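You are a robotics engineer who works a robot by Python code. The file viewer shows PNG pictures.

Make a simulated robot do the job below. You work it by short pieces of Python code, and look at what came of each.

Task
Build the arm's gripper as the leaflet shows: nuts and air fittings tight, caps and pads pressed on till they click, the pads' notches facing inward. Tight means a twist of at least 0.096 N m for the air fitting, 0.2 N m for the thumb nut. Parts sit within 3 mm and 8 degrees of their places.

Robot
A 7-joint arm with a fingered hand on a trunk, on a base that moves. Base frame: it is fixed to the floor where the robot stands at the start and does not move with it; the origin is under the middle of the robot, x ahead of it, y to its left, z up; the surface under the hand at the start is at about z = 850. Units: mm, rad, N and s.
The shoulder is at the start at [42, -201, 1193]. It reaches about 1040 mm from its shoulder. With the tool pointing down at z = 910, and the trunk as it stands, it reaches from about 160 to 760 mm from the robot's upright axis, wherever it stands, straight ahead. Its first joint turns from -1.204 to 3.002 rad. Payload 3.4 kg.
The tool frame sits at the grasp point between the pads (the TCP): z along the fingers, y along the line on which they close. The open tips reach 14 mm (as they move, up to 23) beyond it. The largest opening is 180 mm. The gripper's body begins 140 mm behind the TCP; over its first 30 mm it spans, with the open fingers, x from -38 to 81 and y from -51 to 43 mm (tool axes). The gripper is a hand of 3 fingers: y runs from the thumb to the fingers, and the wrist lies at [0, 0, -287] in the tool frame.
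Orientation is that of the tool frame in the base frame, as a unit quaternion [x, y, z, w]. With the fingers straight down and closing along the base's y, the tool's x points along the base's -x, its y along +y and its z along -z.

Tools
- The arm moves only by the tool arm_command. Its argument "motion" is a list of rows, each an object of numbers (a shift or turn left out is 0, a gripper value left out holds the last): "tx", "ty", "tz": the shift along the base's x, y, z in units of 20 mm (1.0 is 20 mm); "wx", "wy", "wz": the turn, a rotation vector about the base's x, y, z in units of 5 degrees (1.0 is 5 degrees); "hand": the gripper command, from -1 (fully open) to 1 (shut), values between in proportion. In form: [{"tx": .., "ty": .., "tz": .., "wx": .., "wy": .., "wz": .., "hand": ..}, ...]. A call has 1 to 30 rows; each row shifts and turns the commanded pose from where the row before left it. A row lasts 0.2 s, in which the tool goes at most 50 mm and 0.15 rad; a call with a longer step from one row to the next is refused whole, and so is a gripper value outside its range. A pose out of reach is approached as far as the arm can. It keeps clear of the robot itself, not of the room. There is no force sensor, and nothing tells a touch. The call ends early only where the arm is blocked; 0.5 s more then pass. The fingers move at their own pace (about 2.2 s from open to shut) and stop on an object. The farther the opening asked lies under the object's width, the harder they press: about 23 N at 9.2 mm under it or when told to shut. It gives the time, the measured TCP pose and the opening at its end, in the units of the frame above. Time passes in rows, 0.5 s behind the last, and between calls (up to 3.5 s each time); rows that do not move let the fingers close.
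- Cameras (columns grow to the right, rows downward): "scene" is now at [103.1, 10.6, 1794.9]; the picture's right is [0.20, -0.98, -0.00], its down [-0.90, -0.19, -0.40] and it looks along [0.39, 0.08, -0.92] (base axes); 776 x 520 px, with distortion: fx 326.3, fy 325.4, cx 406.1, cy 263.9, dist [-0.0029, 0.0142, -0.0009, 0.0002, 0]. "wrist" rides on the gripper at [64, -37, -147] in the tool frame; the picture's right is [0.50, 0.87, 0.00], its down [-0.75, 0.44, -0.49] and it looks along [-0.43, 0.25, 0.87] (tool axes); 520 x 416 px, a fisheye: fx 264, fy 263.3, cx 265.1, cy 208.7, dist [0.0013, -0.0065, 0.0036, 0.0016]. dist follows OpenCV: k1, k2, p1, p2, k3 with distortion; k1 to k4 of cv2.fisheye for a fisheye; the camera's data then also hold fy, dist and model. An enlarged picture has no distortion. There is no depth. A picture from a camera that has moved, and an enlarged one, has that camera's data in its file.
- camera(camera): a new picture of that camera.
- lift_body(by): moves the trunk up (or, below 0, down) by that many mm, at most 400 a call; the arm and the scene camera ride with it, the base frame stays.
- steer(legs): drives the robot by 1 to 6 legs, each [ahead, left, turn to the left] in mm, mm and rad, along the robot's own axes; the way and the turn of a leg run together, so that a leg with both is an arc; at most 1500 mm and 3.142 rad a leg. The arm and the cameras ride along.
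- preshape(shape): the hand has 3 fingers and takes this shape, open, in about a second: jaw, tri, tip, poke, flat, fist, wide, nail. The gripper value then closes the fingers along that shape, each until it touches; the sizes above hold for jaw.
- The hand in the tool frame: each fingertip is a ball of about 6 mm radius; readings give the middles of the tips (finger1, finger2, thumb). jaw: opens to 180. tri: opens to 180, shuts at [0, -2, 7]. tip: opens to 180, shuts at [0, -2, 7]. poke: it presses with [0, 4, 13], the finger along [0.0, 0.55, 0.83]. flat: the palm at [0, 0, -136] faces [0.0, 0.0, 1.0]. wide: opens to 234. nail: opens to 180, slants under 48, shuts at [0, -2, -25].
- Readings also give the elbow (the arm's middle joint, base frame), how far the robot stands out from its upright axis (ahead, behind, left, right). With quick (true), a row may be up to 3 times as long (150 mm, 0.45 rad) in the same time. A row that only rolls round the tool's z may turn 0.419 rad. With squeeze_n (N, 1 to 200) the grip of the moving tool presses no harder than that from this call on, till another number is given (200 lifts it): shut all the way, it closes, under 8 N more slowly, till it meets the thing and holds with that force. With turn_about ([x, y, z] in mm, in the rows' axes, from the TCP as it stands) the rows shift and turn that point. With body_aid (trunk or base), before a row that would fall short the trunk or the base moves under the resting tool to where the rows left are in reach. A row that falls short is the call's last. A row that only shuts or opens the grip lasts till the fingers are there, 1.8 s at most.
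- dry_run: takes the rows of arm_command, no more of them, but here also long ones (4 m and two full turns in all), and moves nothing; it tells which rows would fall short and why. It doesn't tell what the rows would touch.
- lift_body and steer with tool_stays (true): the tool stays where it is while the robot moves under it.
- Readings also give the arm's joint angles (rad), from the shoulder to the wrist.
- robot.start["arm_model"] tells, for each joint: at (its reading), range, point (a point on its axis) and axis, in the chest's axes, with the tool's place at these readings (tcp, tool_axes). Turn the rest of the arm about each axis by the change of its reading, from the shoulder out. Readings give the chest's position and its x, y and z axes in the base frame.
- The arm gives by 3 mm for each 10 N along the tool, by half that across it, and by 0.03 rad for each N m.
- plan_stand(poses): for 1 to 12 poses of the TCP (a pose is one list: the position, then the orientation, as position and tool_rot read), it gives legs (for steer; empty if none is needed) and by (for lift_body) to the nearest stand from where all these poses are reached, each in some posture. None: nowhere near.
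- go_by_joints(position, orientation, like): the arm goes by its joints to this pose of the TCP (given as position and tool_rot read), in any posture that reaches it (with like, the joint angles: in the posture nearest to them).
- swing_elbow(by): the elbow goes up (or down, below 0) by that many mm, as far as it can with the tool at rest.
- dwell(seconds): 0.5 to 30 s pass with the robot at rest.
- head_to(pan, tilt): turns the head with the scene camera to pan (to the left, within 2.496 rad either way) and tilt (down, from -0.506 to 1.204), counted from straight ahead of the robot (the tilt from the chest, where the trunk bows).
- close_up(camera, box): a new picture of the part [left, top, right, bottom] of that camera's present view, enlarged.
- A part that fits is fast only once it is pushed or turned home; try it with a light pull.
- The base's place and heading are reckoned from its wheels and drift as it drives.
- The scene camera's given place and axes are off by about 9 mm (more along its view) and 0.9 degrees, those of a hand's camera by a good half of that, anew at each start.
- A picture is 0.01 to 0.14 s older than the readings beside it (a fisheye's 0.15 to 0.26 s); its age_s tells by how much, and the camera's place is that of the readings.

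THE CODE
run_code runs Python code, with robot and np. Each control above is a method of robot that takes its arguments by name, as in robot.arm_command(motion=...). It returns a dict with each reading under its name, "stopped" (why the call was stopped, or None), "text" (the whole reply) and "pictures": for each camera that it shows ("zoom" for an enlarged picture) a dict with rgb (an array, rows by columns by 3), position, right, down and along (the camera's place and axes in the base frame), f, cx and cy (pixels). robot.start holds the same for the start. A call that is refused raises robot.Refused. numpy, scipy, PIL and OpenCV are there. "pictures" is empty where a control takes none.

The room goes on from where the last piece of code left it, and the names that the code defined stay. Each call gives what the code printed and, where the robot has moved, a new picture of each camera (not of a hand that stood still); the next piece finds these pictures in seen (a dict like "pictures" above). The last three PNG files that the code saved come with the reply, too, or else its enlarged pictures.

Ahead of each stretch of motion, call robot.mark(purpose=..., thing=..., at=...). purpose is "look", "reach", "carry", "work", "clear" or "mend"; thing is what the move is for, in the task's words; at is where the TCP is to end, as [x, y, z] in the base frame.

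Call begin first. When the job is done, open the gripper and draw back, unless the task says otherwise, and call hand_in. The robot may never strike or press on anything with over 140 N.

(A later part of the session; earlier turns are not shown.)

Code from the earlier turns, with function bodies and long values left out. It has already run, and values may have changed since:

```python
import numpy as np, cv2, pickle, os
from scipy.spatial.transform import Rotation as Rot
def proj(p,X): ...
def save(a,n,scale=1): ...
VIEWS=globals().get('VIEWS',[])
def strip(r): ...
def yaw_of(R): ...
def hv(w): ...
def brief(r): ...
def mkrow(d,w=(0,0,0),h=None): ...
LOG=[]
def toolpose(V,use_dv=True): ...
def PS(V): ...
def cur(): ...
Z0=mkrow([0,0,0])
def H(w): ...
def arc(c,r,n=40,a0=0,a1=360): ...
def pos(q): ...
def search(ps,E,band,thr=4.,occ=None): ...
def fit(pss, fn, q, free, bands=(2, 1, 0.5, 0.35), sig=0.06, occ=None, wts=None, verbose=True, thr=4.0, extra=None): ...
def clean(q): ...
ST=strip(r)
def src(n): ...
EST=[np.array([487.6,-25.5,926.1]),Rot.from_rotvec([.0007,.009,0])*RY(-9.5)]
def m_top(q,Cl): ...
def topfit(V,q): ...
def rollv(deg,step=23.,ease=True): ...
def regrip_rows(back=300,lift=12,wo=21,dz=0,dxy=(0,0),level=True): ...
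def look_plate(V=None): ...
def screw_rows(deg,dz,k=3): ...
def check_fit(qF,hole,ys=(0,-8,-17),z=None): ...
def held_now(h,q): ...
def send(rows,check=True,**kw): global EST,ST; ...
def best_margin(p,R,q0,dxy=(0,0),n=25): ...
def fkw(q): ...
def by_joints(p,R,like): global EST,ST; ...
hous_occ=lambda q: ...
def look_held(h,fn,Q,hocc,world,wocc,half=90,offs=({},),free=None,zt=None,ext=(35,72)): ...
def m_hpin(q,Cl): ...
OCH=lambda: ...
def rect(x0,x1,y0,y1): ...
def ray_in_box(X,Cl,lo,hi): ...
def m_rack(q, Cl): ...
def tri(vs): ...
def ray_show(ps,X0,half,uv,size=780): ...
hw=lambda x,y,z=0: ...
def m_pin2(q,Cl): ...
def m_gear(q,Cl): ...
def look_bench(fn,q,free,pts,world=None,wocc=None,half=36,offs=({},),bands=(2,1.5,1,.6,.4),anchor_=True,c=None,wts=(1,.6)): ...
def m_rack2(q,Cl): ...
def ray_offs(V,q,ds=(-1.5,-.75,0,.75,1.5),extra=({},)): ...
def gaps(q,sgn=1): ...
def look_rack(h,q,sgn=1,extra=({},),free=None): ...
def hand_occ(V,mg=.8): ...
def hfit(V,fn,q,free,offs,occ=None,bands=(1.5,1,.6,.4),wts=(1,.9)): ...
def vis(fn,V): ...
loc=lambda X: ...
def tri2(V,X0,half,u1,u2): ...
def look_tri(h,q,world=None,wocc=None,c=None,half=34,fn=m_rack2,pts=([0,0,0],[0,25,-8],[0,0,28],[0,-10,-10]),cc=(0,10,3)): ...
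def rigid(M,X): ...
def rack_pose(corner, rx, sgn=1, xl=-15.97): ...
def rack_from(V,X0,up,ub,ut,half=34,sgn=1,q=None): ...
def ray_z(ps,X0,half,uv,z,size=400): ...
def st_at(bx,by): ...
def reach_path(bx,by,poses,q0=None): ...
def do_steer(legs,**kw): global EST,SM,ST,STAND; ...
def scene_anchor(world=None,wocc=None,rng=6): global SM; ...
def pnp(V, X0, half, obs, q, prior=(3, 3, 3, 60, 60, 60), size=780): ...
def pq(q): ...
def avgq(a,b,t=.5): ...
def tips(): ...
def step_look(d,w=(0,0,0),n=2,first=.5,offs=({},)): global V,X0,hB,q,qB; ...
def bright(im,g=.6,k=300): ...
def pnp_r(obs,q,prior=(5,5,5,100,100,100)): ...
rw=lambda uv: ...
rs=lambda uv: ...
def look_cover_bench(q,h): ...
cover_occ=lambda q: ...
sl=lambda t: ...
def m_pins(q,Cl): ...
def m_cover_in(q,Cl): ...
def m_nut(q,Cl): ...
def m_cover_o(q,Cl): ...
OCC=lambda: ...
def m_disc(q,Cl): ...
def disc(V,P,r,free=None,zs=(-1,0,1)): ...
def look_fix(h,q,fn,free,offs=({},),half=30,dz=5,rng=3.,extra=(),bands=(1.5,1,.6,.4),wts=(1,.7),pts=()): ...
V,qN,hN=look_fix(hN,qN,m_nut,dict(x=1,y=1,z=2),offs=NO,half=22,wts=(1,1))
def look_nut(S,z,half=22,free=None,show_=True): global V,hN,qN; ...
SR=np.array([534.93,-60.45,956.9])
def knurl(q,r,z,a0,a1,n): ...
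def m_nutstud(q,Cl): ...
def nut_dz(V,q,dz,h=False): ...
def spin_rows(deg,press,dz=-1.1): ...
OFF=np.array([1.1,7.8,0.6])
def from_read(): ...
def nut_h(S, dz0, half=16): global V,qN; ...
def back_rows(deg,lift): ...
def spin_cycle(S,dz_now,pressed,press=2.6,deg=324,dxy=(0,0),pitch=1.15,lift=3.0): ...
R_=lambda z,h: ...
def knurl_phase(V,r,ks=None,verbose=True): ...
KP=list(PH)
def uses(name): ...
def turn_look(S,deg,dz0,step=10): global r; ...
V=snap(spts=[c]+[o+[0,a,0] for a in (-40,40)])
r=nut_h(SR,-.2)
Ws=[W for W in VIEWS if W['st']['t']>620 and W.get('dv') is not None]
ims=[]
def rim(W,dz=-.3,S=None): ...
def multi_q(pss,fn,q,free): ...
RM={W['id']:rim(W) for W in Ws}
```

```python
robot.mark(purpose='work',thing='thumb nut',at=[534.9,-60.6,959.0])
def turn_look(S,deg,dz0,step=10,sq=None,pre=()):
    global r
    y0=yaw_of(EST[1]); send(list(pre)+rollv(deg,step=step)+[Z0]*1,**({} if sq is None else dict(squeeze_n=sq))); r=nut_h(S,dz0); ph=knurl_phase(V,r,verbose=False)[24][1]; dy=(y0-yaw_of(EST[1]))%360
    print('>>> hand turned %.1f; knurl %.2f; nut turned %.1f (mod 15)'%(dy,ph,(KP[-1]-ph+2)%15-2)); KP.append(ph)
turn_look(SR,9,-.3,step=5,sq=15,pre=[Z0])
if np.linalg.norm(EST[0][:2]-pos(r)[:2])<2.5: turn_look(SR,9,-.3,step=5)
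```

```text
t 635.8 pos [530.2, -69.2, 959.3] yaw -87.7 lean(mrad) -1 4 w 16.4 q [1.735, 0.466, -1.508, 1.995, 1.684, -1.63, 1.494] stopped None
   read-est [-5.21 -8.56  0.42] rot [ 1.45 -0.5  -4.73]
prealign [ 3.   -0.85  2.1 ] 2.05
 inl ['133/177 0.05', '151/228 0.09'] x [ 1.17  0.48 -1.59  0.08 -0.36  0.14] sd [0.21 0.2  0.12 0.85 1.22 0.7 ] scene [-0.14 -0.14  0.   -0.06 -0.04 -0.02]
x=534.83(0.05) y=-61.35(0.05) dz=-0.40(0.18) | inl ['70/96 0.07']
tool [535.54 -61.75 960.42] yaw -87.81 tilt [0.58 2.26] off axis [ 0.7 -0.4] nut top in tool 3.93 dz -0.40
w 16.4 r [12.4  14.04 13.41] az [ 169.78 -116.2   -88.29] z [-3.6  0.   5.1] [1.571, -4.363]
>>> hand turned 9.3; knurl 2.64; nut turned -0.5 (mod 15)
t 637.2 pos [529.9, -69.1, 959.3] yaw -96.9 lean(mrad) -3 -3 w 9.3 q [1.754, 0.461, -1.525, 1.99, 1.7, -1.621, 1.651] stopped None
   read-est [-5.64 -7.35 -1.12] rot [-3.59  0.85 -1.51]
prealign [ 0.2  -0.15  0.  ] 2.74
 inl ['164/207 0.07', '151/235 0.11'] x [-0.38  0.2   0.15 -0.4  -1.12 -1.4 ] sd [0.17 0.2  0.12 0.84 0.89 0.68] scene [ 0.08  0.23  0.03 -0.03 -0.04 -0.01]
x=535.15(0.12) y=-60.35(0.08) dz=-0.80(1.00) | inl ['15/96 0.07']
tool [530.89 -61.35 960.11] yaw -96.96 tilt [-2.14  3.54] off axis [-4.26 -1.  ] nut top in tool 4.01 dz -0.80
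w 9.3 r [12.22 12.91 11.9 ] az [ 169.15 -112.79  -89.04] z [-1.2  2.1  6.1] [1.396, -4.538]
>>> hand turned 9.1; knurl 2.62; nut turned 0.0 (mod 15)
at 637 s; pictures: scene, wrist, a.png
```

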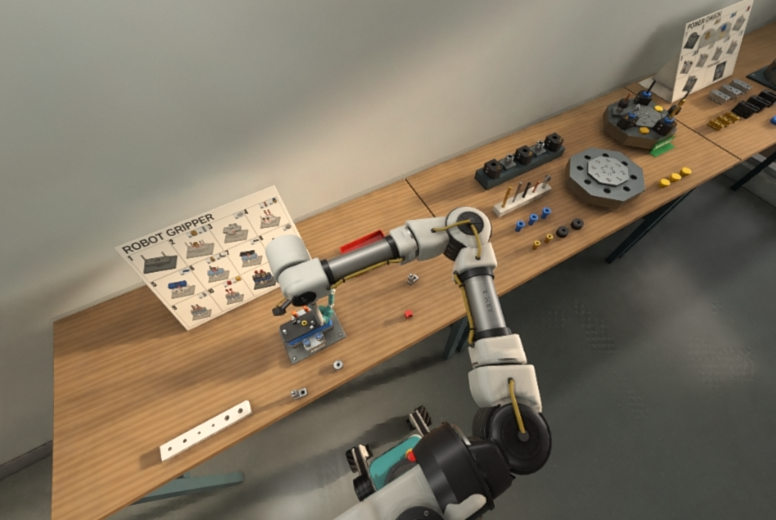

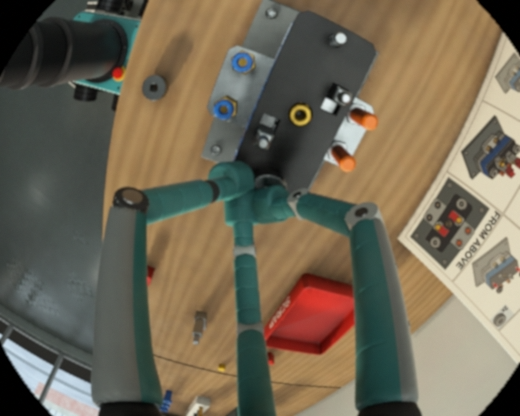

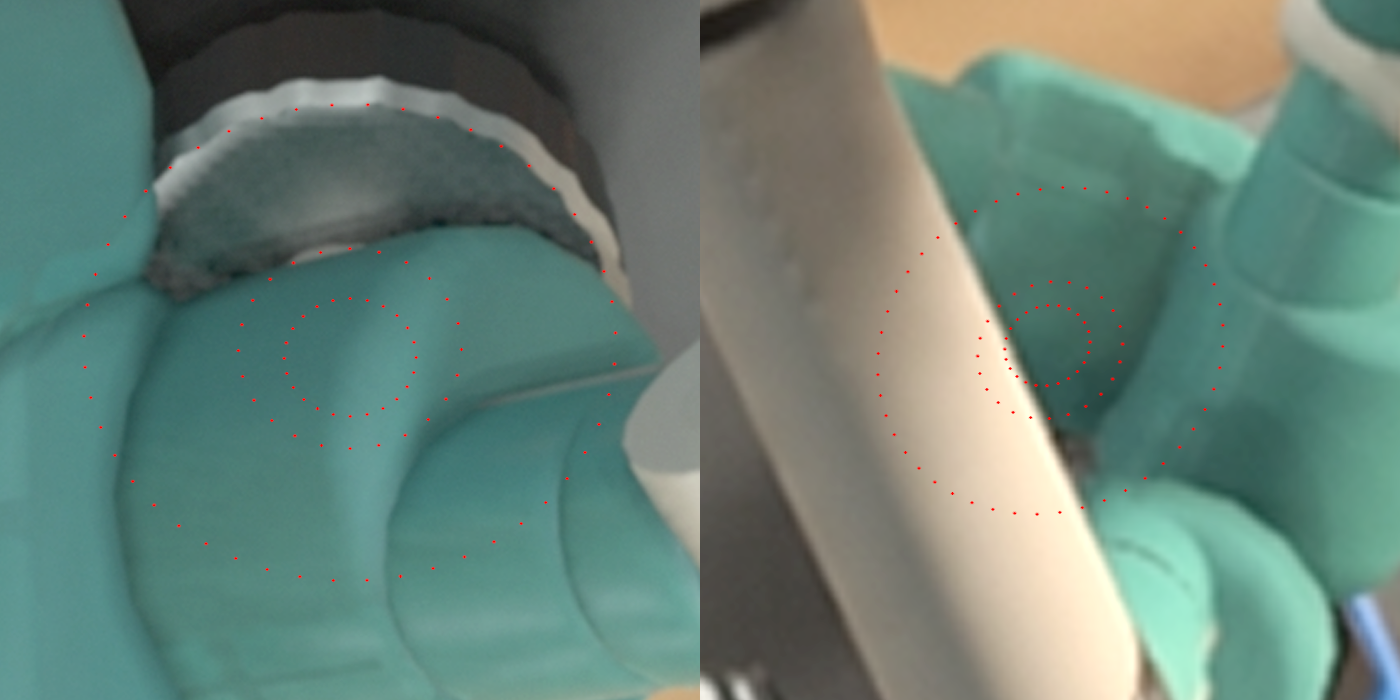

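```python
for W in VIEWS[205:223]:
    if W.get('dv') is None or len(W['wz'])<5: continue
    p,R=toolpose(W); t=W['st']['t']; z=p[2]+.8 if t<566 else None
    try:
        if t<566:
            r_=clean(multi_q([PS(W)],lambda q,Cl:m_nutstud(q,Cl)[:72],{**qN,'x':(p+R@[1.2,0,0])[0],'y':(p+R@[1.2,0,0])[1],'z':z,'dz':4},dict(x=1,y=1)))
        else:
            z=p[2]-13.8; r_=clean(multi_q([PS(W)],m_nutstud,{**qN,'x':SR[0],'y':SR[1]-.3,'z':z,'dz':z-956.9},dict(x=1,y=1,dz=1)))
        print(W['id'],t,'yaw %.1f'%yaw_of(Rot.from_matrix(R)),'dz %.2f'%r_['dz'],end=' '); knurl_phase(W,r_)
    except Exception as e: print(W['id'],e)
```

```text
208 557.4 yaw 65.9 dz 4.00 knurl 221 {24: (0.086, 0.45)}
209 558.9 yaw 65.9 dz 4.00 knurl 230 {24: (0.088, 0.43)}
210 561.1 yaw 66.0 dz 4.00 knurl 226 {24: (0.089, 0.37)}
211 562.2 yaw 66.5 dz 4.00 knurl 227 {24: (0.09, 14.89)}
212 563.3 yaw 66.5 dz 4.00 knurl 183 {24: (0.033, 4.24)}
213 565.2 yaw -11.5 dz 4.00 knurl 220 {24: (0.092, 14.2)}
214 569.2 yaw 159.8 dz 4.73 knurl 118 {24: (0.037, 13.07)}
215 574.0 yaw -164.1 dz -0.13 knurl 75 {24: (0.086, 13.4)}
216 574.0 yaw -164.1 dz 3.73 knurl 118 {24: (0.062, 11.18)}
217 582.6 yaw -164.1 dz 2.65 knurl 160 {24: (0.141, 6.93)}
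218 591.3 yaw -164.0 dz 1.62 knurl 129 {24: (0.087, 13.75)}
219 599.9 yaw -163.9 dz 0.45 knurl 116 {24: (0.113, 10.13)}
220 608.5 yaw -164.0 dz -0.38 knurl 133 {24: (0.07, 4.48)}
221 617.2 yaw -163.9 dz -0.55 knurl 156 {24: (0.048, 3.71)}
222 620.6 yaw -54.1 dz -11.74 knurl 156 {24: (0.049, 13.99)}
at 637 s; pictures: none, as the robot has not moved
```

```python
robot.mark(purpose='mend',thing='thumb nut',at=[535.3,-60.6,959.0])
send([H(31),Z0,Z0])
r=nut_h(SR,-.3); knurl_phase(V,r)
```

```text
t 639.0 pos [535.1, -67.8, 959.5] yaw -97.1 lean(mrad) -4 -1 w 30.7 q [1.754, 0.463, -1.525, 1.988, 1.695, -1.62, 1.648] stopped None
   read-est [ 4.21 -6.45 -0.61] rot [ 0.99  0.78 -1.75]
prealign [-1.2  -0.15 -0.7 ] 3.07
 inl ['199/216 0.09', '168/261 0.09'] x [-0.21 -0.05 -0.1   0.85 -1.61 -0.29] sd [0.12 0.18 0.09 0.81 0.59 0.49] scene [ 0.01 -0.16 -0.   -0.1  -0.03  0.03]
x=535.00(0.04) y=-60.75(0.04) dz=-0.13(0.15) | inl ['90/96 0.06']
tool [535.01 -60.07 959.28] yaw -97.03 tilt [1.07 0.11] off axis [0.01 0.68] nut top in tool 2.52 dz -0.13
w 30.7 r [22.27 21.92 22.3 ] az [ 27.26 149.57 -90.  ] z [7.1 6.9 7.6] [1.396, -4.538]
knurl 321 {24: (0.078, 2.89)}
at 639 s; pictures: scene, wrist, a.png
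```

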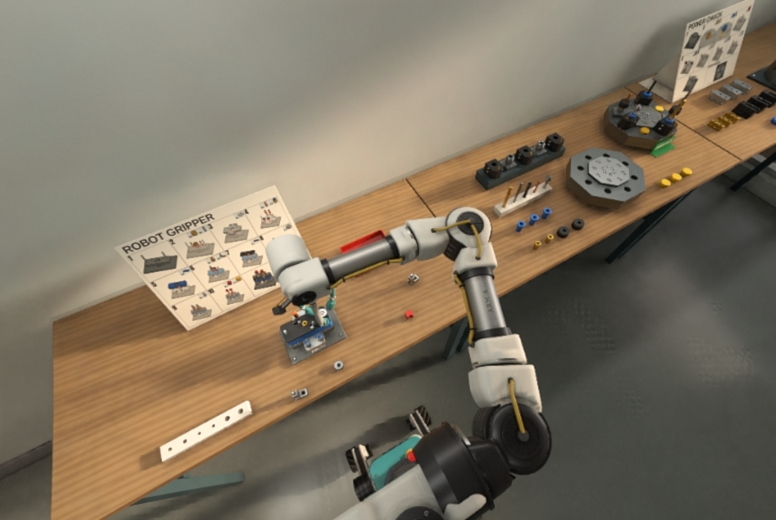

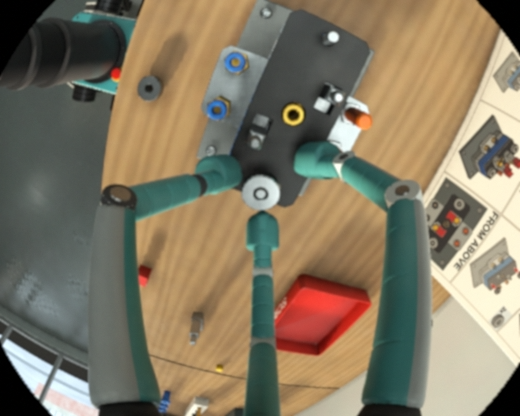

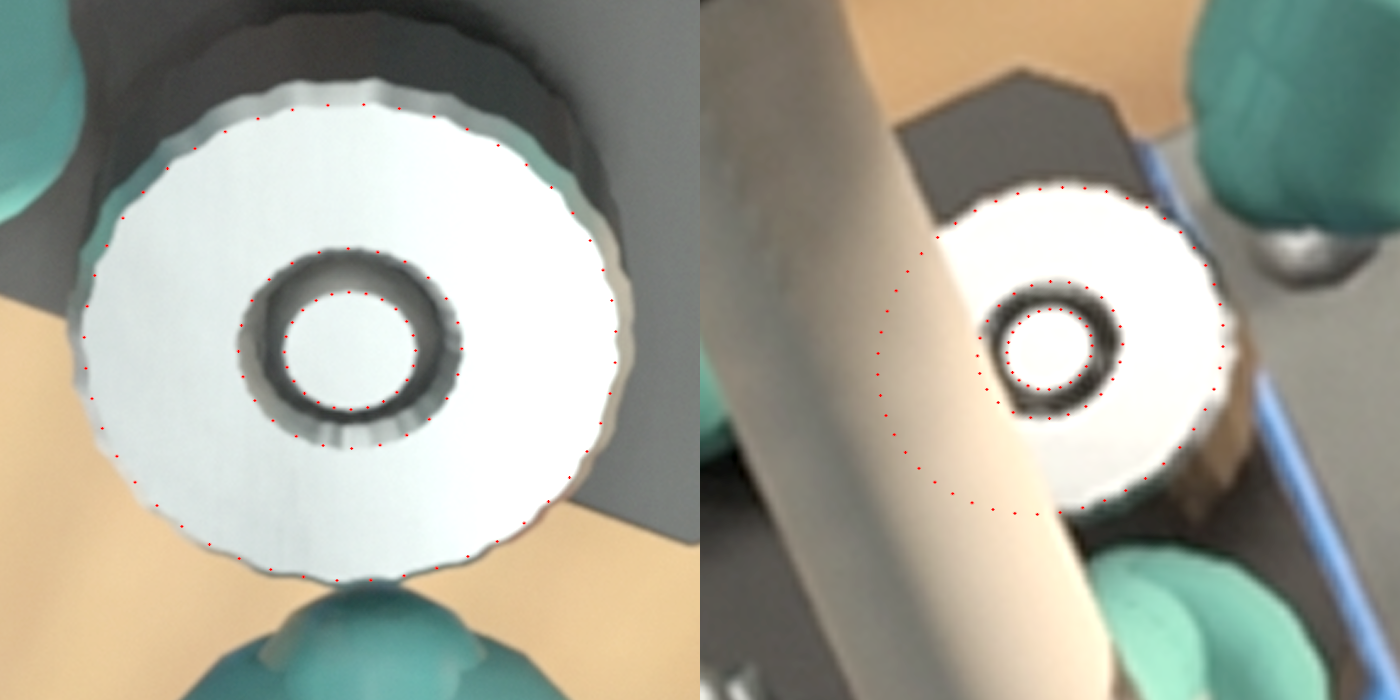

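```python
print(KP)
print(LOG[-1].keys())
for s in LOG[-22:]:
    R=Rot.from_quat(s['tool_rot']); p=np.array(s['position'])
    tp=s.get('tips') or s.get('fingertips')
    print(round(s.get('time',0),1),np.round(p,1),'yaw %.2f'%yaw_of(R),'w',s.get('opening'))
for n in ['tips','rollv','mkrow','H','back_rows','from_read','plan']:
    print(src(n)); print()
print(LOG[-1])
```

```text
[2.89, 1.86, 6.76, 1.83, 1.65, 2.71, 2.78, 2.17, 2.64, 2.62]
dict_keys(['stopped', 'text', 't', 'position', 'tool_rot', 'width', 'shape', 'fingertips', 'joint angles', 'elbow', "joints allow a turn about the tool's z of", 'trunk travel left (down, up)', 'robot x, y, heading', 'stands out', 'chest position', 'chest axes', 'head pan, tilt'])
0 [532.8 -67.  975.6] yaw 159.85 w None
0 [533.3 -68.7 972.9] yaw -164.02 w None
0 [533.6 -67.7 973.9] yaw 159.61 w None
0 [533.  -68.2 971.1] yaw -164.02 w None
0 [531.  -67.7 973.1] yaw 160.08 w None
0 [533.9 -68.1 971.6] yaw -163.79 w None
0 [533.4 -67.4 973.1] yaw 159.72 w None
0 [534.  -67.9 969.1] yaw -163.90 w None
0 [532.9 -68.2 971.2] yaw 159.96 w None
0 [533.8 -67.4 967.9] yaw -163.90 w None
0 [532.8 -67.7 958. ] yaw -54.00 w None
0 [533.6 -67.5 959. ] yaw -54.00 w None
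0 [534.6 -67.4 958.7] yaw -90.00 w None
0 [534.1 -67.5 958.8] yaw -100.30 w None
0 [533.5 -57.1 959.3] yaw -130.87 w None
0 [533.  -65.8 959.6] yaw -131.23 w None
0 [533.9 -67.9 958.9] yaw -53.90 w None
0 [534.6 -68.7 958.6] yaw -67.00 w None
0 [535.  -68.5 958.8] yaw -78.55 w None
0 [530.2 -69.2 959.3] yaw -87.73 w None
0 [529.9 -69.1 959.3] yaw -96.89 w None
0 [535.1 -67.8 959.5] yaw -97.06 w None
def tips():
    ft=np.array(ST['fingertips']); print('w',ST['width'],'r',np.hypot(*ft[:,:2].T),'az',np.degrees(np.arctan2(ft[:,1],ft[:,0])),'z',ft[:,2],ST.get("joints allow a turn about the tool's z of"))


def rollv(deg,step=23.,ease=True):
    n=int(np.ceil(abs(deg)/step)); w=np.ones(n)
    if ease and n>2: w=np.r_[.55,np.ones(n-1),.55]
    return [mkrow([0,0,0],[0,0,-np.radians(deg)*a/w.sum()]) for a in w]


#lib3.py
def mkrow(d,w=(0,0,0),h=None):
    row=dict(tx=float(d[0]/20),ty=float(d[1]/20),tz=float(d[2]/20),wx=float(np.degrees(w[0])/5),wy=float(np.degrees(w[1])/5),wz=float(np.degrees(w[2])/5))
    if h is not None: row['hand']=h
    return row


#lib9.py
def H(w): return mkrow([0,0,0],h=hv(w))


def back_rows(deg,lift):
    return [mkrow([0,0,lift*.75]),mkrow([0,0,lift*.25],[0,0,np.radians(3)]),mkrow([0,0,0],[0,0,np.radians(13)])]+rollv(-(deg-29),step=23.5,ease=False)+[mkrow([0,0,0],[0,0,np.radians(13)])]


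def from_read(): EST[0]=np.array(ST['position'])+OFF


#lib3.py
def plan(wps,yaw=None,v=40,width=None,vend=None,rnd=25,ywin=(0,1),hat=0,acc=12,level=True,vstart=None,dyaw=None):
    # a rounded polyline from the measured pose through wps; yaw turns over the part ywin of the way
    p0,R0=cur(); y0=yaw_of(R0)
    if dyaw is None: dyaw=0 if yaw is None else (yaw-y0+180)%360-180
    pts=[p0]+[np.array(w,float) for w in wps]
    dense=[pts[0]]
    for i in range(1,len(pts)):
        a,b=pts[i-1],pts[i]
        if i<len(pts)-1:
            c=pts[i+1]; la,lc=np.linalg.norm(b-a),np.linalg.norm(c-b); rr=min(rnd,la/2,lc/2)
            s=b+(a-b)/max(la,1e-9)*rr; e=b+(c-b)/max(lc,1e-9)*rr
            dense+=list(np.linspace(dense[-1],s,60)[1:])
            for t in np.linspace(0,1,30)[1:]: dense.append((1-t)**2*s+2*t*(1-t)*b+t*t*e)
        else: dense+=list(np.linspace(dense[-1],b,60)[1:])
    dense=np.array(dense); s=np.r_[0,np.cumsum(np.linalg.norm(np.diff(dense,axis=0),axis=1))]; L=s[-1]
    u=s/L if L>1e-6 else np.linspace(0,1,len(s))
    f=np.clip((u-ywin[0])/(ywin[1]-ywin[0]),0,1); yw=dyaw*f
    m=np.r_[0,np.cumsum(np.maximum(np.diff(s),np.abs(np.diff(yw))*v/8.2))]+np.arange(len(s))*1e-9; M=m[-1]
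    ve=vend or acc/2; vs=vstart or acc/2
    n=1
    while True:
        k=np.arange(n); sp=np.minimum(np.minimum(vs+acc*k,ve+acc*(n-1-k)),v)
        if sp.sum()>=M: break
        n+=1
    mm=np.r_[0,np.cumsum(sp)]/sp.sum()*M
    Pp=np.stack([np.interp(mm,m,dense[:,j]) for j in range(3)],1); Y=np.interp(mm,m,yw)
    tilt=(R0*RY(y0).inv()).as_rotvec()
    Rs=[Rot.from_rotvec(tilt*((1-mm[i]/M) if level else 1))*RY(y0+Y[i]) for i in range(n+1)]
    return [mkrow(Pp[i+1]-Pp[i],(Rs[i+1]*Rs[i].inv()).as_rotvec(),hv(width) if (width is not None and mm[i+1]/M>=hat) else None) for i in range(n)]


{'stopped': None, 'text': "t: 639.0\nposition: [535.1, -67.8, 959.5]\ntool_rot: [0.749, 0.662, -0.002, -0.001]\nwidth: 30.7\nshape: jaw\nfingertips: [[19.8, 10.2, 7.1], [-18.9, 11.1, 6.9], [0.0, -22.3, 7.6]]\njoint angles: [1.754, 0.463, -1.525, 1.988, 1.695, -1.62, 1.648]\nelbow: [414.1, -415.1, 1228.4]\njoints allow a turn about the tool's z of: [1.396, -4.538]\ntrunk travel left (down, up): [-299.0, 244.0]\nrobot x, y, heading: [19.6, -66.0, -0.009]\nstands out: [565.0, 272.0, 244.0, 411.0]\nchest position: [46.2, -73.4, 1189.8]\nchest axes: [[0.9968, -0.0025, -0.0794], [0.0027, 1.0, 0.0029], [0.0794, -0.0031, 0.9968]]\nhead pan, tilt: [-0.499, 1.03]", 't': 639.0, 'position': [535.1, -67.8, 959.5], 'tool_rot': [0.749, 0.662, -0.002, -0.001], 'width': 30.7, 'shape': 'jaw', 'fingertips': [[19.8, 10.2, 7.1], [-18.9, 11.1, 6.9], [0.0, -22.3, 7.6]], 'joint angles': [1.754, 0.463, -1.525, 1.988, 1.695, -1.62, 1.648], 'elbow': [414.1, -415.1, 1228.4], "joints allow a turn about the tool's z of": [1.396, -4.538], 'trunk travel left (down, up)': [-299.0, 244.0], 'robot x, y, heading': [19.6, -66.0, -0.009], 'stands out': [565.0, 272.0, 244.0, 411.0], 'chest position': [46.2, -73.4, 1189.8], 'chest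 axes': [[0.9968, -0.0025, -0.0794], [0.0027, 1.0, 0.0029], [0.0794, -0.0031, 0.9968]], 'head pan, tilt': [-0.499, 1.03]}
at 639 s; pictures: none, as the robot has not moved
```

```python
for s in LOG[-13:]:
    R=Rot.from_quat(s['tool_rot']); p=np.array(s['position']); ft=np.array(s['fingertips']); y=yaw_of(R)
    W=p+OFF+R.apply(ft)-SR
    print(s['t'],np.round(p+OFF-SR,1),'yaw %.2f'%y,'w',s['width'],'| tool r',np.round(np.hypot(*ft[:,:2].T),1),'az',np.round(np.degrees(np.arctan2(ft[:,1],ft[:,0])),1),'| about stud r',np.round(np.hypot(*W[:,:2].T),1),'az',np.round(np.degrees(np.arctan2(W[:,1],W[:,0])),1),'z',np.round(W[:,2],1))
print(robot.start.keys())
```

```text
617.2 [-0.   0.8 11.6] yaw -163.90 w 12.4 | tool r [13.1 14.8 13.1] az [ 21.9 153.1 -89.6] | about stud r [13.  14.2 14. ] az [  -1.8 -139.8  104.8] z [3.5 3.5 2.9]
620.6 [-1.   0.5  1.7] yaw -54.00 w 35.6 | tool r [24.1 24.3 25.2] az [ 30.1 150.4 -89.5] | about stud r [24.8 23.1 25.8] az [  98.2  -24.2 -146.8] z [-5.3 -4.5 -6.2]
622.7 [-0.2  0.8  2.7] yaw -54.00 w 22.2 | tool r [16.4 15.2 16.8] az [ 32.8 147.9 -90.3] | about stud r [17.2 14.8 16.6] az [  93.8  -19.6 -146.2] z [-4.  -4.4 -5.2]
624.5 [0.8 0.8 2.4] yaw -90.00 w 21.7 | tool r [16.4 16.  15.4] az [ 20.  139.8 -87. ] | about stud r [17.4 15.8 14.7] az [ 68.7 -45.8 173.6] z [-4.2 -3.8 -4.8]
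625.5 [0.3 0.8 2.5] yaw -100.30 w 21.7 | tool r [16.1 16.3 15.4] az [ 20.3 150.1 -87. ] | about stud r [16.9 15.6 15.4] az [ 60.  -68.7 163.7] z [-5.2 -4.9 -4.6]
627.0 [-0.3 11.1  3. ] yaw -130.87 w 14.9 | tool r [10.1 13.1  6.1] az [  42.2 -118.3  -95.6] | about stud r [15.8 19.2 15.7] az [ 52.  133.1 109.9] z [-3.6  2.2 -0.8]
628.8 [-0.8  2.5  3.3] yaw -131.23 w 31.3 | tool r [22.5 22.1 22.2] az [ 29.9 148.9 -88.2] | about stud r [22.6 19.9 24.5] az [  25.5 -103.8  134.1] z [-4.6 -3.6 -3.2]
631.9 [0.1 0.3 2.6] yaw -53.90 w 22.4 | tool r [16.6 16.9 17.6] az [ 33.2 154.3 -89.7] | about stud r [17.  16.7 17.4] az [  92.7  -27.1 -145.1] z [-4.4 -4.2 -4.5]
633.3 [ 0.8 -0.5  2.3] yaw -67.00 w 21.9 | tool r [16.6 16.5 15.8] az [ 23.5 143.1 -90. ] | about stud r [16.2 17.4 15.3] az [  86.9  -30.1 -154.5] z [-4.2 -4.8 -4.2]
634.4 [ 1.2 -0.2  2.5] yaw -78.55 w 22.8 | tool r [15.3 15.5 17.2] az [ 22.2 141.3 -90.3] | about stud r [15.4 16.5 16.1] az [  74.9  -37.9 -166.7] z [-4.3 -4.7 -5.2]
635.8 [-3.6 -1.   3. ] yaw -87.73 w 16.4 | tool r [12.4 14.  13.4] az [ 169.8 -116.2  -88.3] | about stud r [13.1 17.7 17.1] az [ -94.1 -154.4 -176.4] z [ 6.5  3.  -2.1]
637.2 [-3.9 -0.8  3. ] yaw -96.89 w 9.3 | tool r [12.2 12.9 11.9] az [ 169.1 -112.8  -89. ] | about stud r [13.4 16.9 15.8] az [-103.3 -165.   177.2] z [ 4.2  0.9 -3.1]
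639.0 [1.3 0.5 3.2] yaw -97.06 w 30.7 | tool r [22.3 21.9 22.3] az [ 27.3 149.6 -90. ] | about stud r [23.3 22.  21.1] az [ 53.8 -63.2 171.3] z [-4.  -3.7 -4.3]
dict_keys(['stopped', 'text', 't', 'position', 'tool_rot', 'width', 'shape', 'fingertips', 'joint angles', 'elbow', 'trunk travel left (down, up)', 'robot x, y, heading', 'stands out', 'chest position', 'chest axes', 'head pan, tilt', 'pictures', 'arm_model'])
at 639 s; pictures: none, as the robot has not moved
```

```python
az=np.radians(270+yaw_of(EST[1])); u=-np.array([np.cos(az),np.sin(az),0]); tt=np.array([np.sin(az),-np.cos(az),0]); print(u,tt)
P0=EST[0].copy()
robot.mark(purpose='work',thing='thumb nut',at=[float(a) for a in P0+u*9+tt*3])
send([mkrow(u*5,h=hv(26)),mkrow(u*5),mkrow(u*3),Z0,Z0],squeeze_n=200)
def thumb_state(S,Pc,dz0=-.2):
    global r
    r=nut_h(S,dz0); ph=knurl_phase(V,r,verbose=False)[24]; e=EST[0]-Pc
    ft=np.array(ST['fingertips']); W=EST[0]+EST[1].apply(ft)-pos(r)
    print('give: along u %.2f  along t %.2f  z %.2f'%(e@u,e@tt,e[2]),'knurl',ph,'| about nut r',np.round(np.hypot(*W[:,:2].T),1),'az',np.round(np.degrees(np.arctan2(W[:,1],W[:,0])),1),'z',np.round(W[:,2],1))
thumb_state(SR,P0+u*13)
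```

```text
[ 0.99 -0.12 -0.  ] [0.12 0.99 0.  ]
t 640.6 pos [542.9, -68.6, 959.7] yaw -96.9 lean(mrad) -7 -1 w 28.2 q [1.751, 0.456, -1.524, 1.948, 1.698, -1.625, 1.613] stopped None
   read-est [-5.02 -6.94  0.42] rot [-2.05  7.04  2.33]
prealign [-0.15 -1.2   0.  ] 3.15
 inl ['182/212 0.07', '174/266 0.09'] x [-0.02  0.33 -0.32 -0.79 -0.17 -0.56] sd [0.12 0.19 0.11 0.84 0.61 0.51] scene [-0.    0.08  0.03 -0.05 -0.02 -0.05]
x=534.95(0.04) y=-60.44(0.05) dz=-0.32(0.16) | inl ['75/96 0.06']
tool [543.82 -61.81 960.04] yaw -96.81 tilt [-1.49  7.92] off axis [ 8.86 -1.37] nut top in tool 3.46 dz -0.32
w 28.2 r [12.17 11.86 24.71] az [ 24.25 155.6  -91.86] z [5.  5.7 8.1] [1.396, -4.538]
give: along u -4.05  along t -0.64  z 0.76 knurl (0.081, 2.8) | about nut r [17.6 17.7 15.8] az [ 30.9 -45.6 177.3] z [-1.7 -2.4 -4.6]
at 641 s; pictures: scene, wrist, a.png
```

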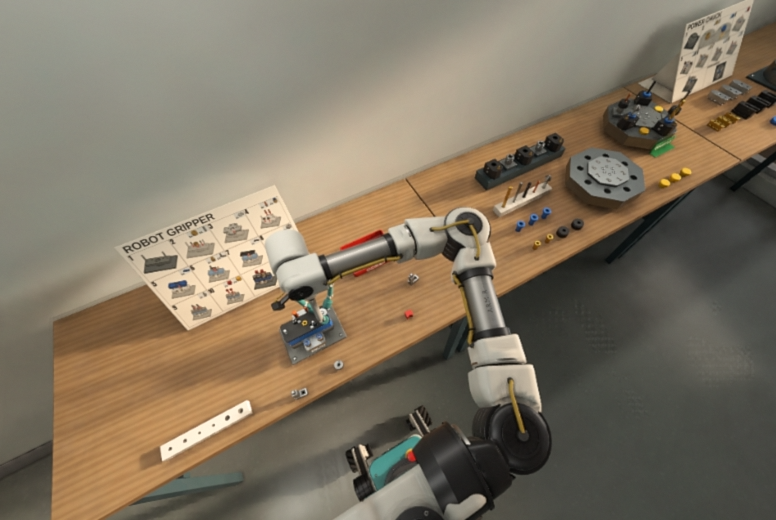

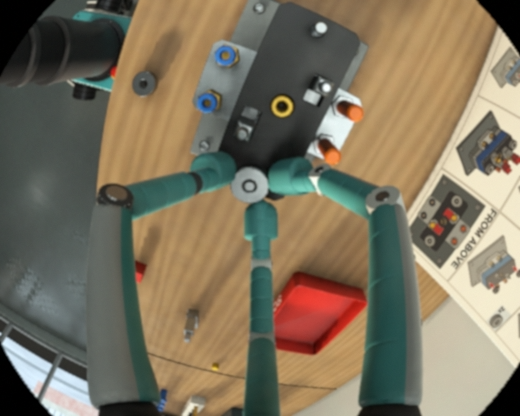

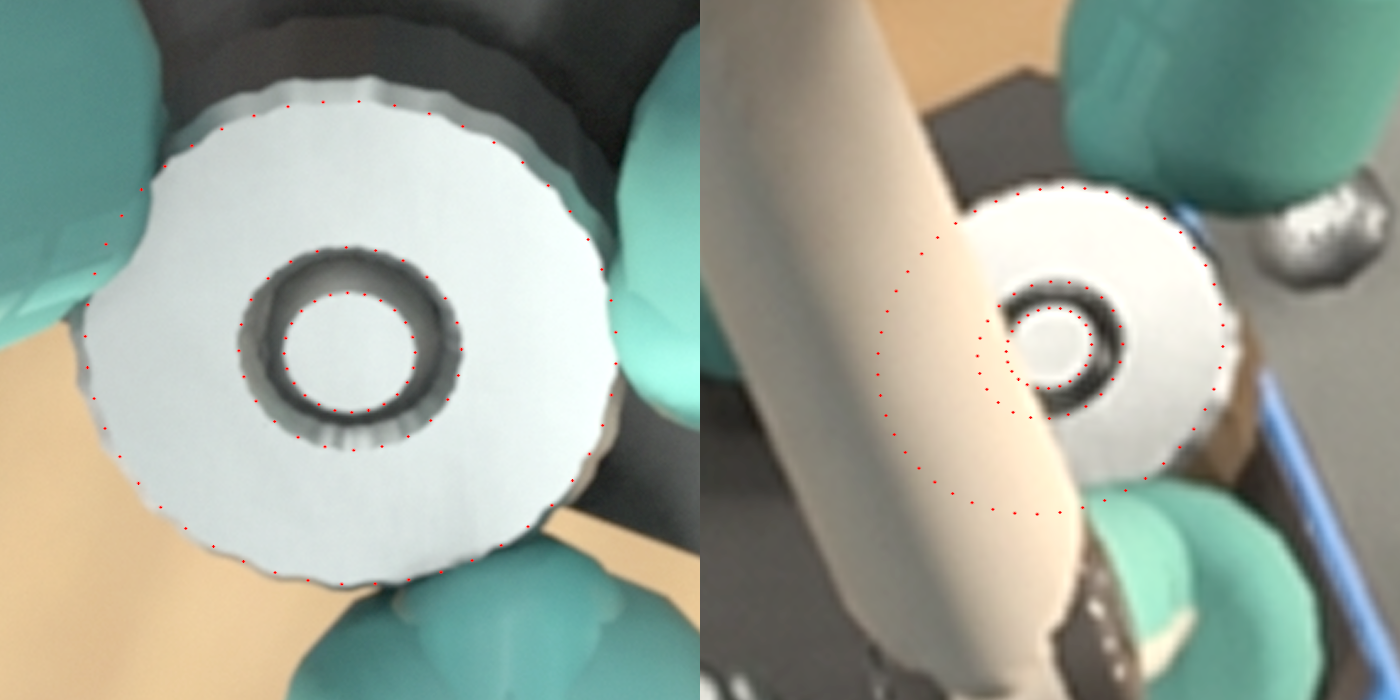

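```python
Pc=P0+u*13
def orbit(S,Pc,deg,n):
    rows=[];p=Pc.copy()
    for k in range(n):
        Rz=Rot.from_rotvec([0,0,-np.radians(deg/n)]); p2=S+Rz.apply(p-S); rows.append(mkrow(p2-p,[0,0,-np.radians(deg/n)])); p=p2
    return rows,p
rows,Pc=orbit(SR,Pc,28,4)
robot.mark(purpose='work',thing='thumb nut',at=[float(a) for a in Pc])
send(rows+[Z0])
Rz=Rot.from_rotvec([0,0,-np.radians(28)]); u=Rz.apply(u); tt=Rz.apply(tt)
thumb_state(SR,Pc)
```

```text
t 642.3 pos [540.2, -74.5, 959.2] yaw -124.8 lean(mrad) -12 1 w 28.1 q [1.756, 0.471, -1.531, 1.96, 1.705, -1.62, 2.098] stopped None
   read-est [-1.53 -6.74 -0.84] rot [-1.71  3.95 -0.1 ]
prealign [ 0.2 -0.5  0. ] 3.51
 inl ['179/199 0.07', '176/255 0.09'] x [-0.4  -0.   -0.28  0.16 -1.34  1.25] sd [0.11 0.19 0.11 0.85 0.54 0.53] scene [-0.03 -0.06  0.07 -0.05 -0.03 -0.03]
x=534.85(0.04) y=-60.56(0.05) dz=-0.32(0.17) | inl ['76/96 0.06']
tool [541.4  -67.19 959.5 ] yaw -124.61 tilt [-0.32 11.25] off axis [ 6.55 -6.63] nut top in tool 2.92 dz -0.32
w 28.1 r [14.02 10.46 25.91] az [ 23.09 148.28 -91.33] z [6.5 5.1 8. ] [0.873, -5.061]
give: along u -3.87  along t -2.19  z 0.21 knurl (0.071, 1.72) | about nut r [18.3 18.1 17. ] az [  2.7 -70.8 153.5] z [-3.8 -2.3 -5. ]
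at 642 s; pictures: scene, wrist, a.png
```

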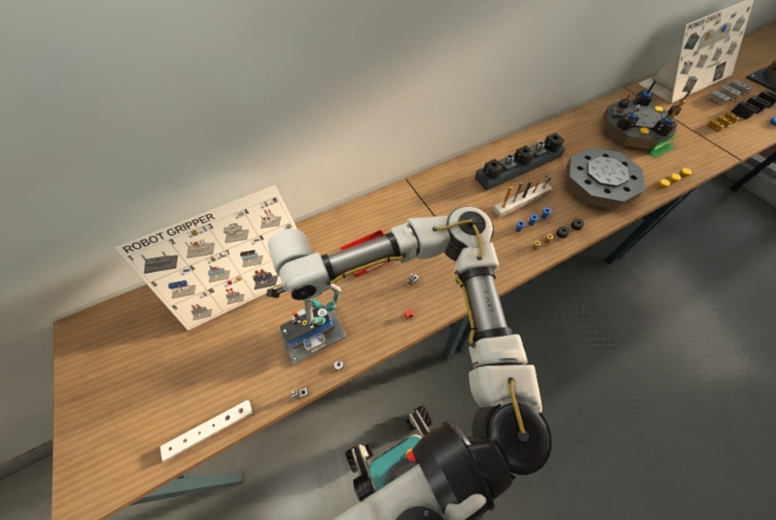

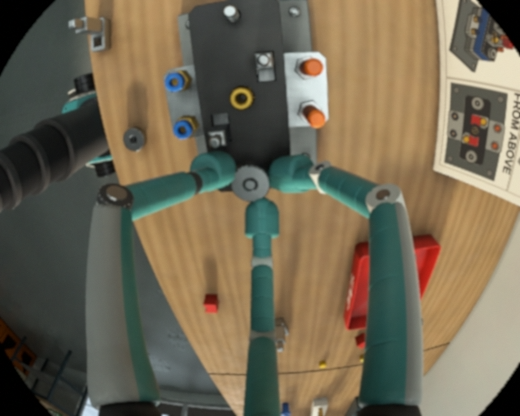

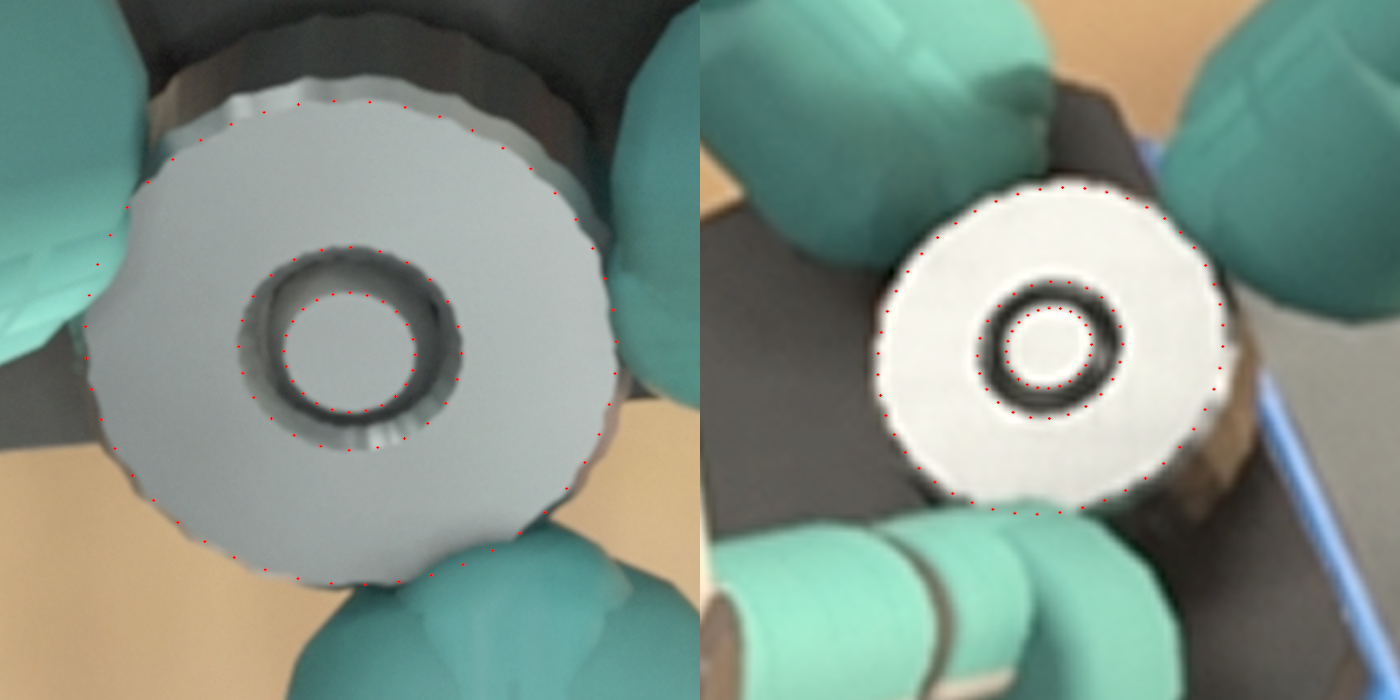

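```python
r_=robot.dwell(seconds=1.5); ST=strip(r_); LOG.append(ST); brief(r_)
thumb_state(SR,Pc)
```

```text
t 643.8 pos [540.4, -74.7, 959.2] yaw -124.8 lean(mrad) -12 1 w 28.1 q [1.756, 0.473, -1.531, 1.962, 1.705, -1.62, 2.098] stopped None
prealign [ 0.2 -0.5 -0.7] 3.25
 inl ['175/200 0.07', '171/252 0.08'] x [-0.2  -0.04  0.15 -0.55 -1.55 -1.09] sd [0.11 0.2  0.11 0.86 0.59 0.55] scene [-0.04 -0.05  0.03 -0.08 -0.03  0.  ]
x=534.88(0.04) y=-60.56(0.05) dz=-0.36(0.17) | inl ['74/96 0.06']
tool [541.65 -67.51 959.28] yaw -124.75 tilt [-1.19 10.55] off axis [ 6.77 -6.95] nut top in tool 2.73 dz -0.36
w 28.1 r [13.41  9.88 25.91] az [ 22.36 158.63 -91.33] z [5.9 5.  8. ] None
give: along u -3.48  along t -2.31  z -0.01 knurl (0.06, 2.93) | about nut r [18.  17.2 16.6] az [  1.  -75.  153.9] z [-3.5 -2.4 -5.2]
at 644 s; pictures: scene, wrist, a.png
```

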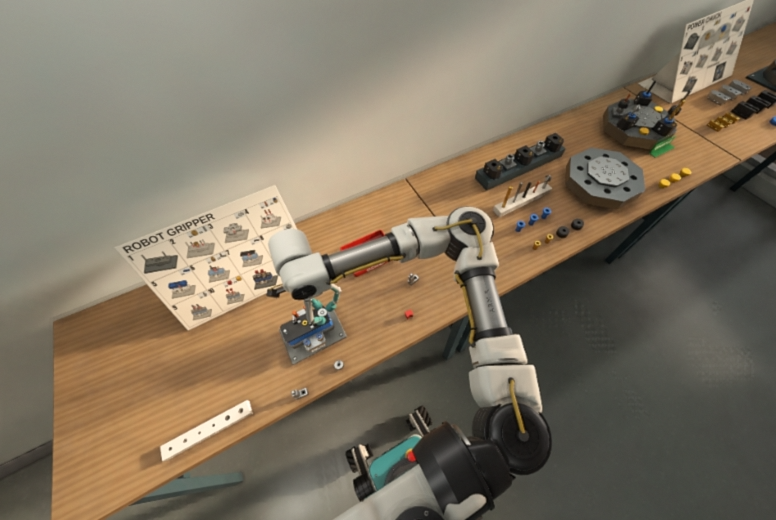

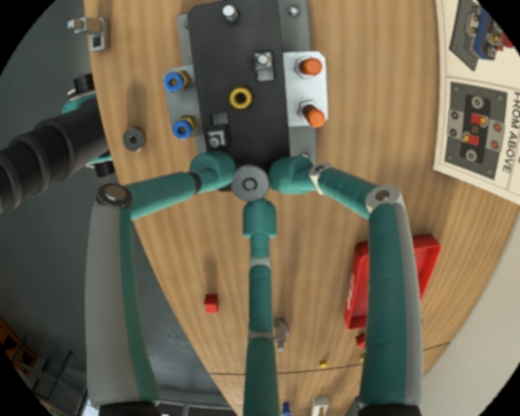

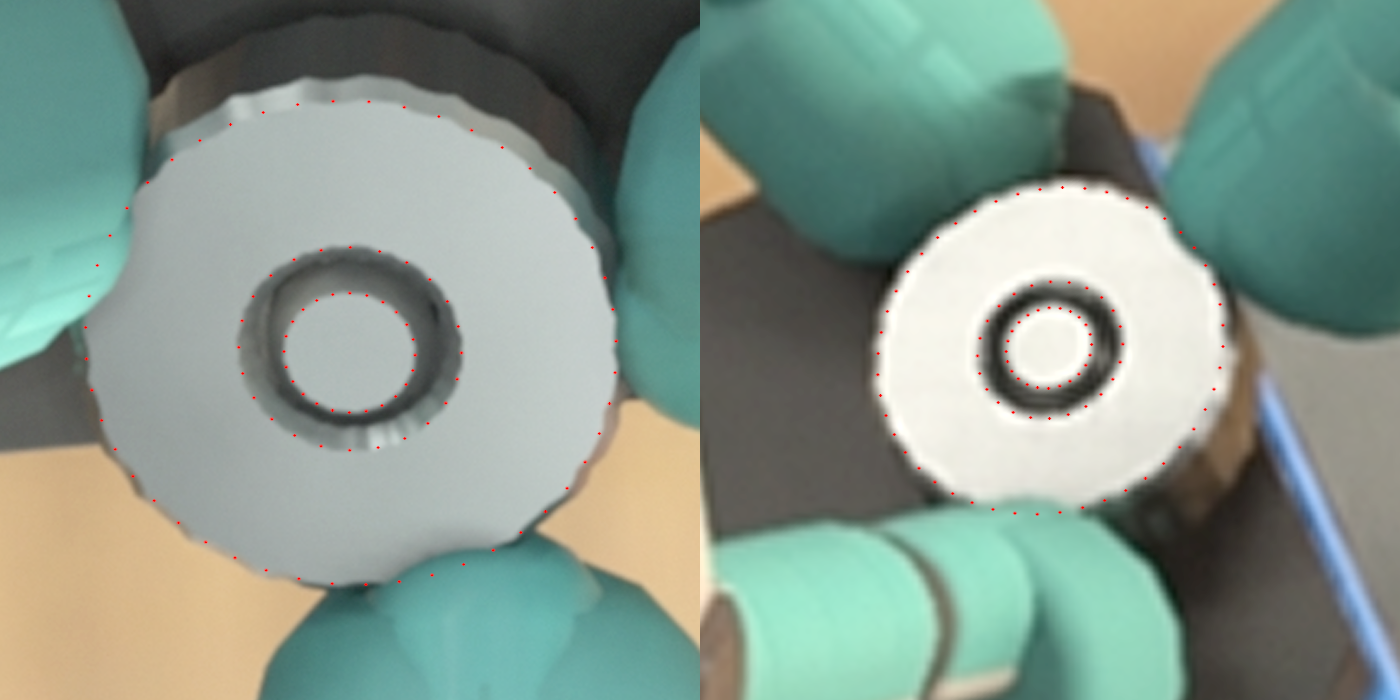

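```python
robot.mark(purpose='work',thing='thumb nut',at=[float(a) for a in Pc+u*5])
send([mkrow(u*2.5,h=hv(33)),mkrow(u*2.5),Z0]); Pc=Pc+u*5
thumb_state(SR,Pc); print('world give',EST[0]-Pc)
```

```text
t 645.0 pos [548.3, -78.1, 960.5] yaw -125.0 lean(mrad) -9 -0 w 35.1 q [1.756, 0.475, -1.531, 1.95, 1.702, -1.621, 2.086] stopped None
   read-est [ 2.56 -7.72  1.22] rot [ 1.01 -1.61 -3.87]
prealign [-1.55 -0.85 -0.7 ] 3.38
 inl ['171/190 0.07', '190/268 0.09'] x [-0.29  0.19 -0.17 -0.11 -1.38 -2.12] sd [0.12 0.2  0.1  0.89 0.62 0.56] scene [ 0.09 -0.04  0.05 -0.05 -0.04 -0.01]
x=534.89(0.04) y=-60.63(0.05) dz=-0.29(0.17) | inl ['83/96 0.07']
tool [547.61 -70.96 960.23] yaw -124.91 tilt [-1.02  8.13] off axis [ 12.72 -10.32] nut top in tool 3.62 dz -0.29
w 35.1 r [15.26 13.17 33.  ] az [ 24.38 156.74 -90.17] z [6.2 5.3 8. ] [0.873, -5.061]
give: along u -1.63  along t -1.71  z 0.94 knurl (0.073, 1.79) | about nut r [25.9 25.3 16.8] az [ -5.6 -66.7 149.6] z [-2.8 -1.7 -4.3]
world give [-2.31 -0.47  0.94]
at 645 s; pictures: scene, wrist, a.png
```

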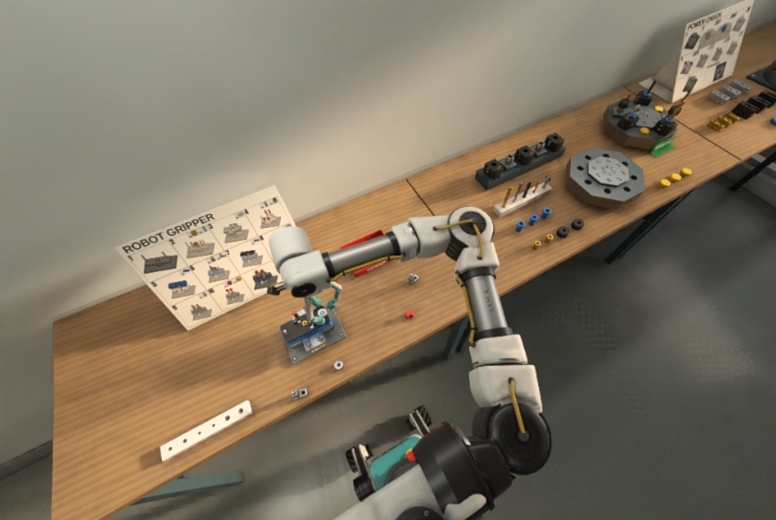

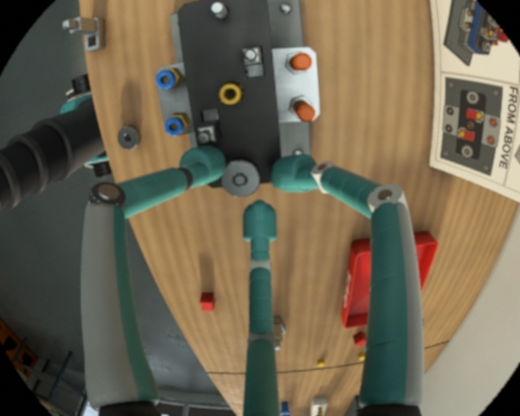

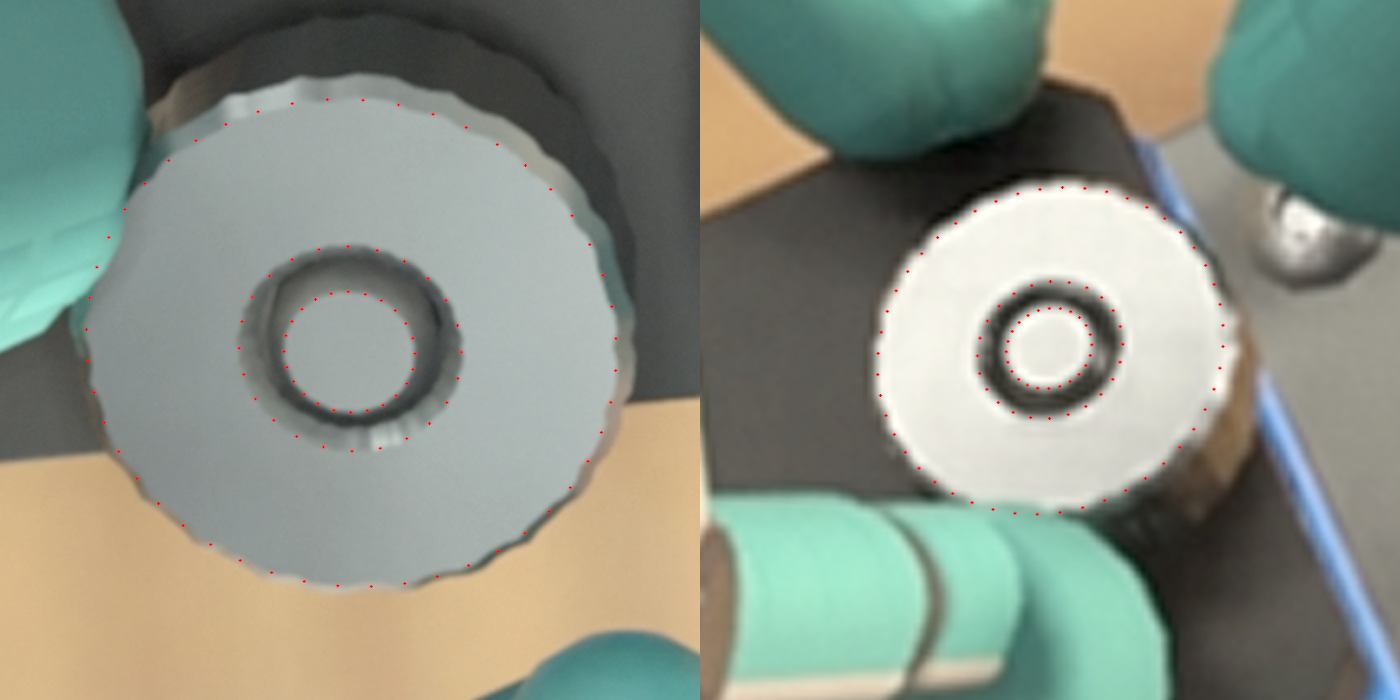

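```python
Pn=np.array([534.9,-60.55,957.8])
robot.mark(purpose='work',thing='thumb nut',at=[float(a) for a in Pn])
d=Pn-Pc; print(d)
rows=[mkrow([d[0]*.45,d[1]*.45,0],h=hv(36)),mkrow([d[0]*.4,d[1]*.4,d[2]*.3],[0,0,np.radians(5)]),mkrow([d[0]*.15,d[1]*.15,d[2]*.7],[0,0,np.radians(8)]),mkrow([0,0,0],[0,0,np.radians(8)]),mkrow([0,0,0],[0,0,np.radians(4)]),Z0,Z0]
send(rows); from_read()
def yaw_state(S,dz0=-.3):
    global r
    r=nut_h(S,dz0); ph=knurl_phase(V,r,verbose=False)[24]
    ft=np.array(ST['fingertips']); W=EST[0]+EST[1].apply(ft)-pos(r)
    print('>>> yaw vis %.2f read %.2f j7 %.3f'%(yaw_of(toolpose(V)[1]),yaw_of(Rot.from_quat(ST['tool_rot'])),ST['joint angles'][6]),'knurl',ph,'| about nut r',np.round(np.hypot(*W[:,:2].T),1),'az',np.round(np.degrees(np.arctan2(W[:,1],W[:,0])),1),'z',np.round(W[:,2],1))
yaw_state(SR)
```

```text
[-15.02   9.94  -1.48]
t 647.1 pos [535.4, -70.1, 958.0] yaw -100.1 lean(mrad) 2 1 w 32.6 q [1.726, 0.468, -1.518, 1.99, 1.672, -1.623, 1.7] stopped None
   read-est [ 2.81 -9.08 -0.74] rot [ 5.64 -8.48 -3.96]
prealign [-0.5  -0.15  0.7 ] 3.29
 inl ['168/208 0.06', '162/249 0.08'] x [-0.07 -0.11 -0.6   0.24 -0.15 -1.03] sd [0.12 0.18 0.1  0.81 0.6  0.51] scene [-0.16  0.03  0.07 -0.06 -0.01 -0.05]
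x=534.96(0.04) y=-60.69(0.05) dz=-0.34(0.16) | inl ['82/96 0.06']
tool [535.87 -62.54 958.68] yaw -100.19 tilt [ 2.76 -1.32] off axis [ 0.92 -1.85] nut top in tool 2.12 dz -0.34
w 32.6 r [18.47 15.39 25.1 ] az [ 25.32 154.6  -89.32] z [6.9 5.  7.1] [1.222, -4.712]
Traceback (most recent call last):
  File "code355", line 11, in <module>
    yaw_state(SR)
    ~~~~~~~~~^^^^
  File "code355", line 10, in yaw_state
    print('>>> yaw vis %.2f read %.2f j7 %.3f'%(yaw_of(toolpose(V)[1]),yaw_of(Rot.from_quat(ST['tool_rot'])),ST['joint angles'][6]),'knurl',ph,'| about nut r',np.round(np.hypot(*W[:,:2].T),1),'az',np.round(np.degrees(np.arctan2(W[:,1],W[:,0])),1),'z',np.round(W[:,2],1))
                                                ~~~~~~^^^^^^^^^^^^^^^^
TypeError: unsupported operand type(s) for *: 'float' and 'scipy.spatial.transform._rotation.Rotation'
at 647 s; pictures: scene, wrist, a.png
```

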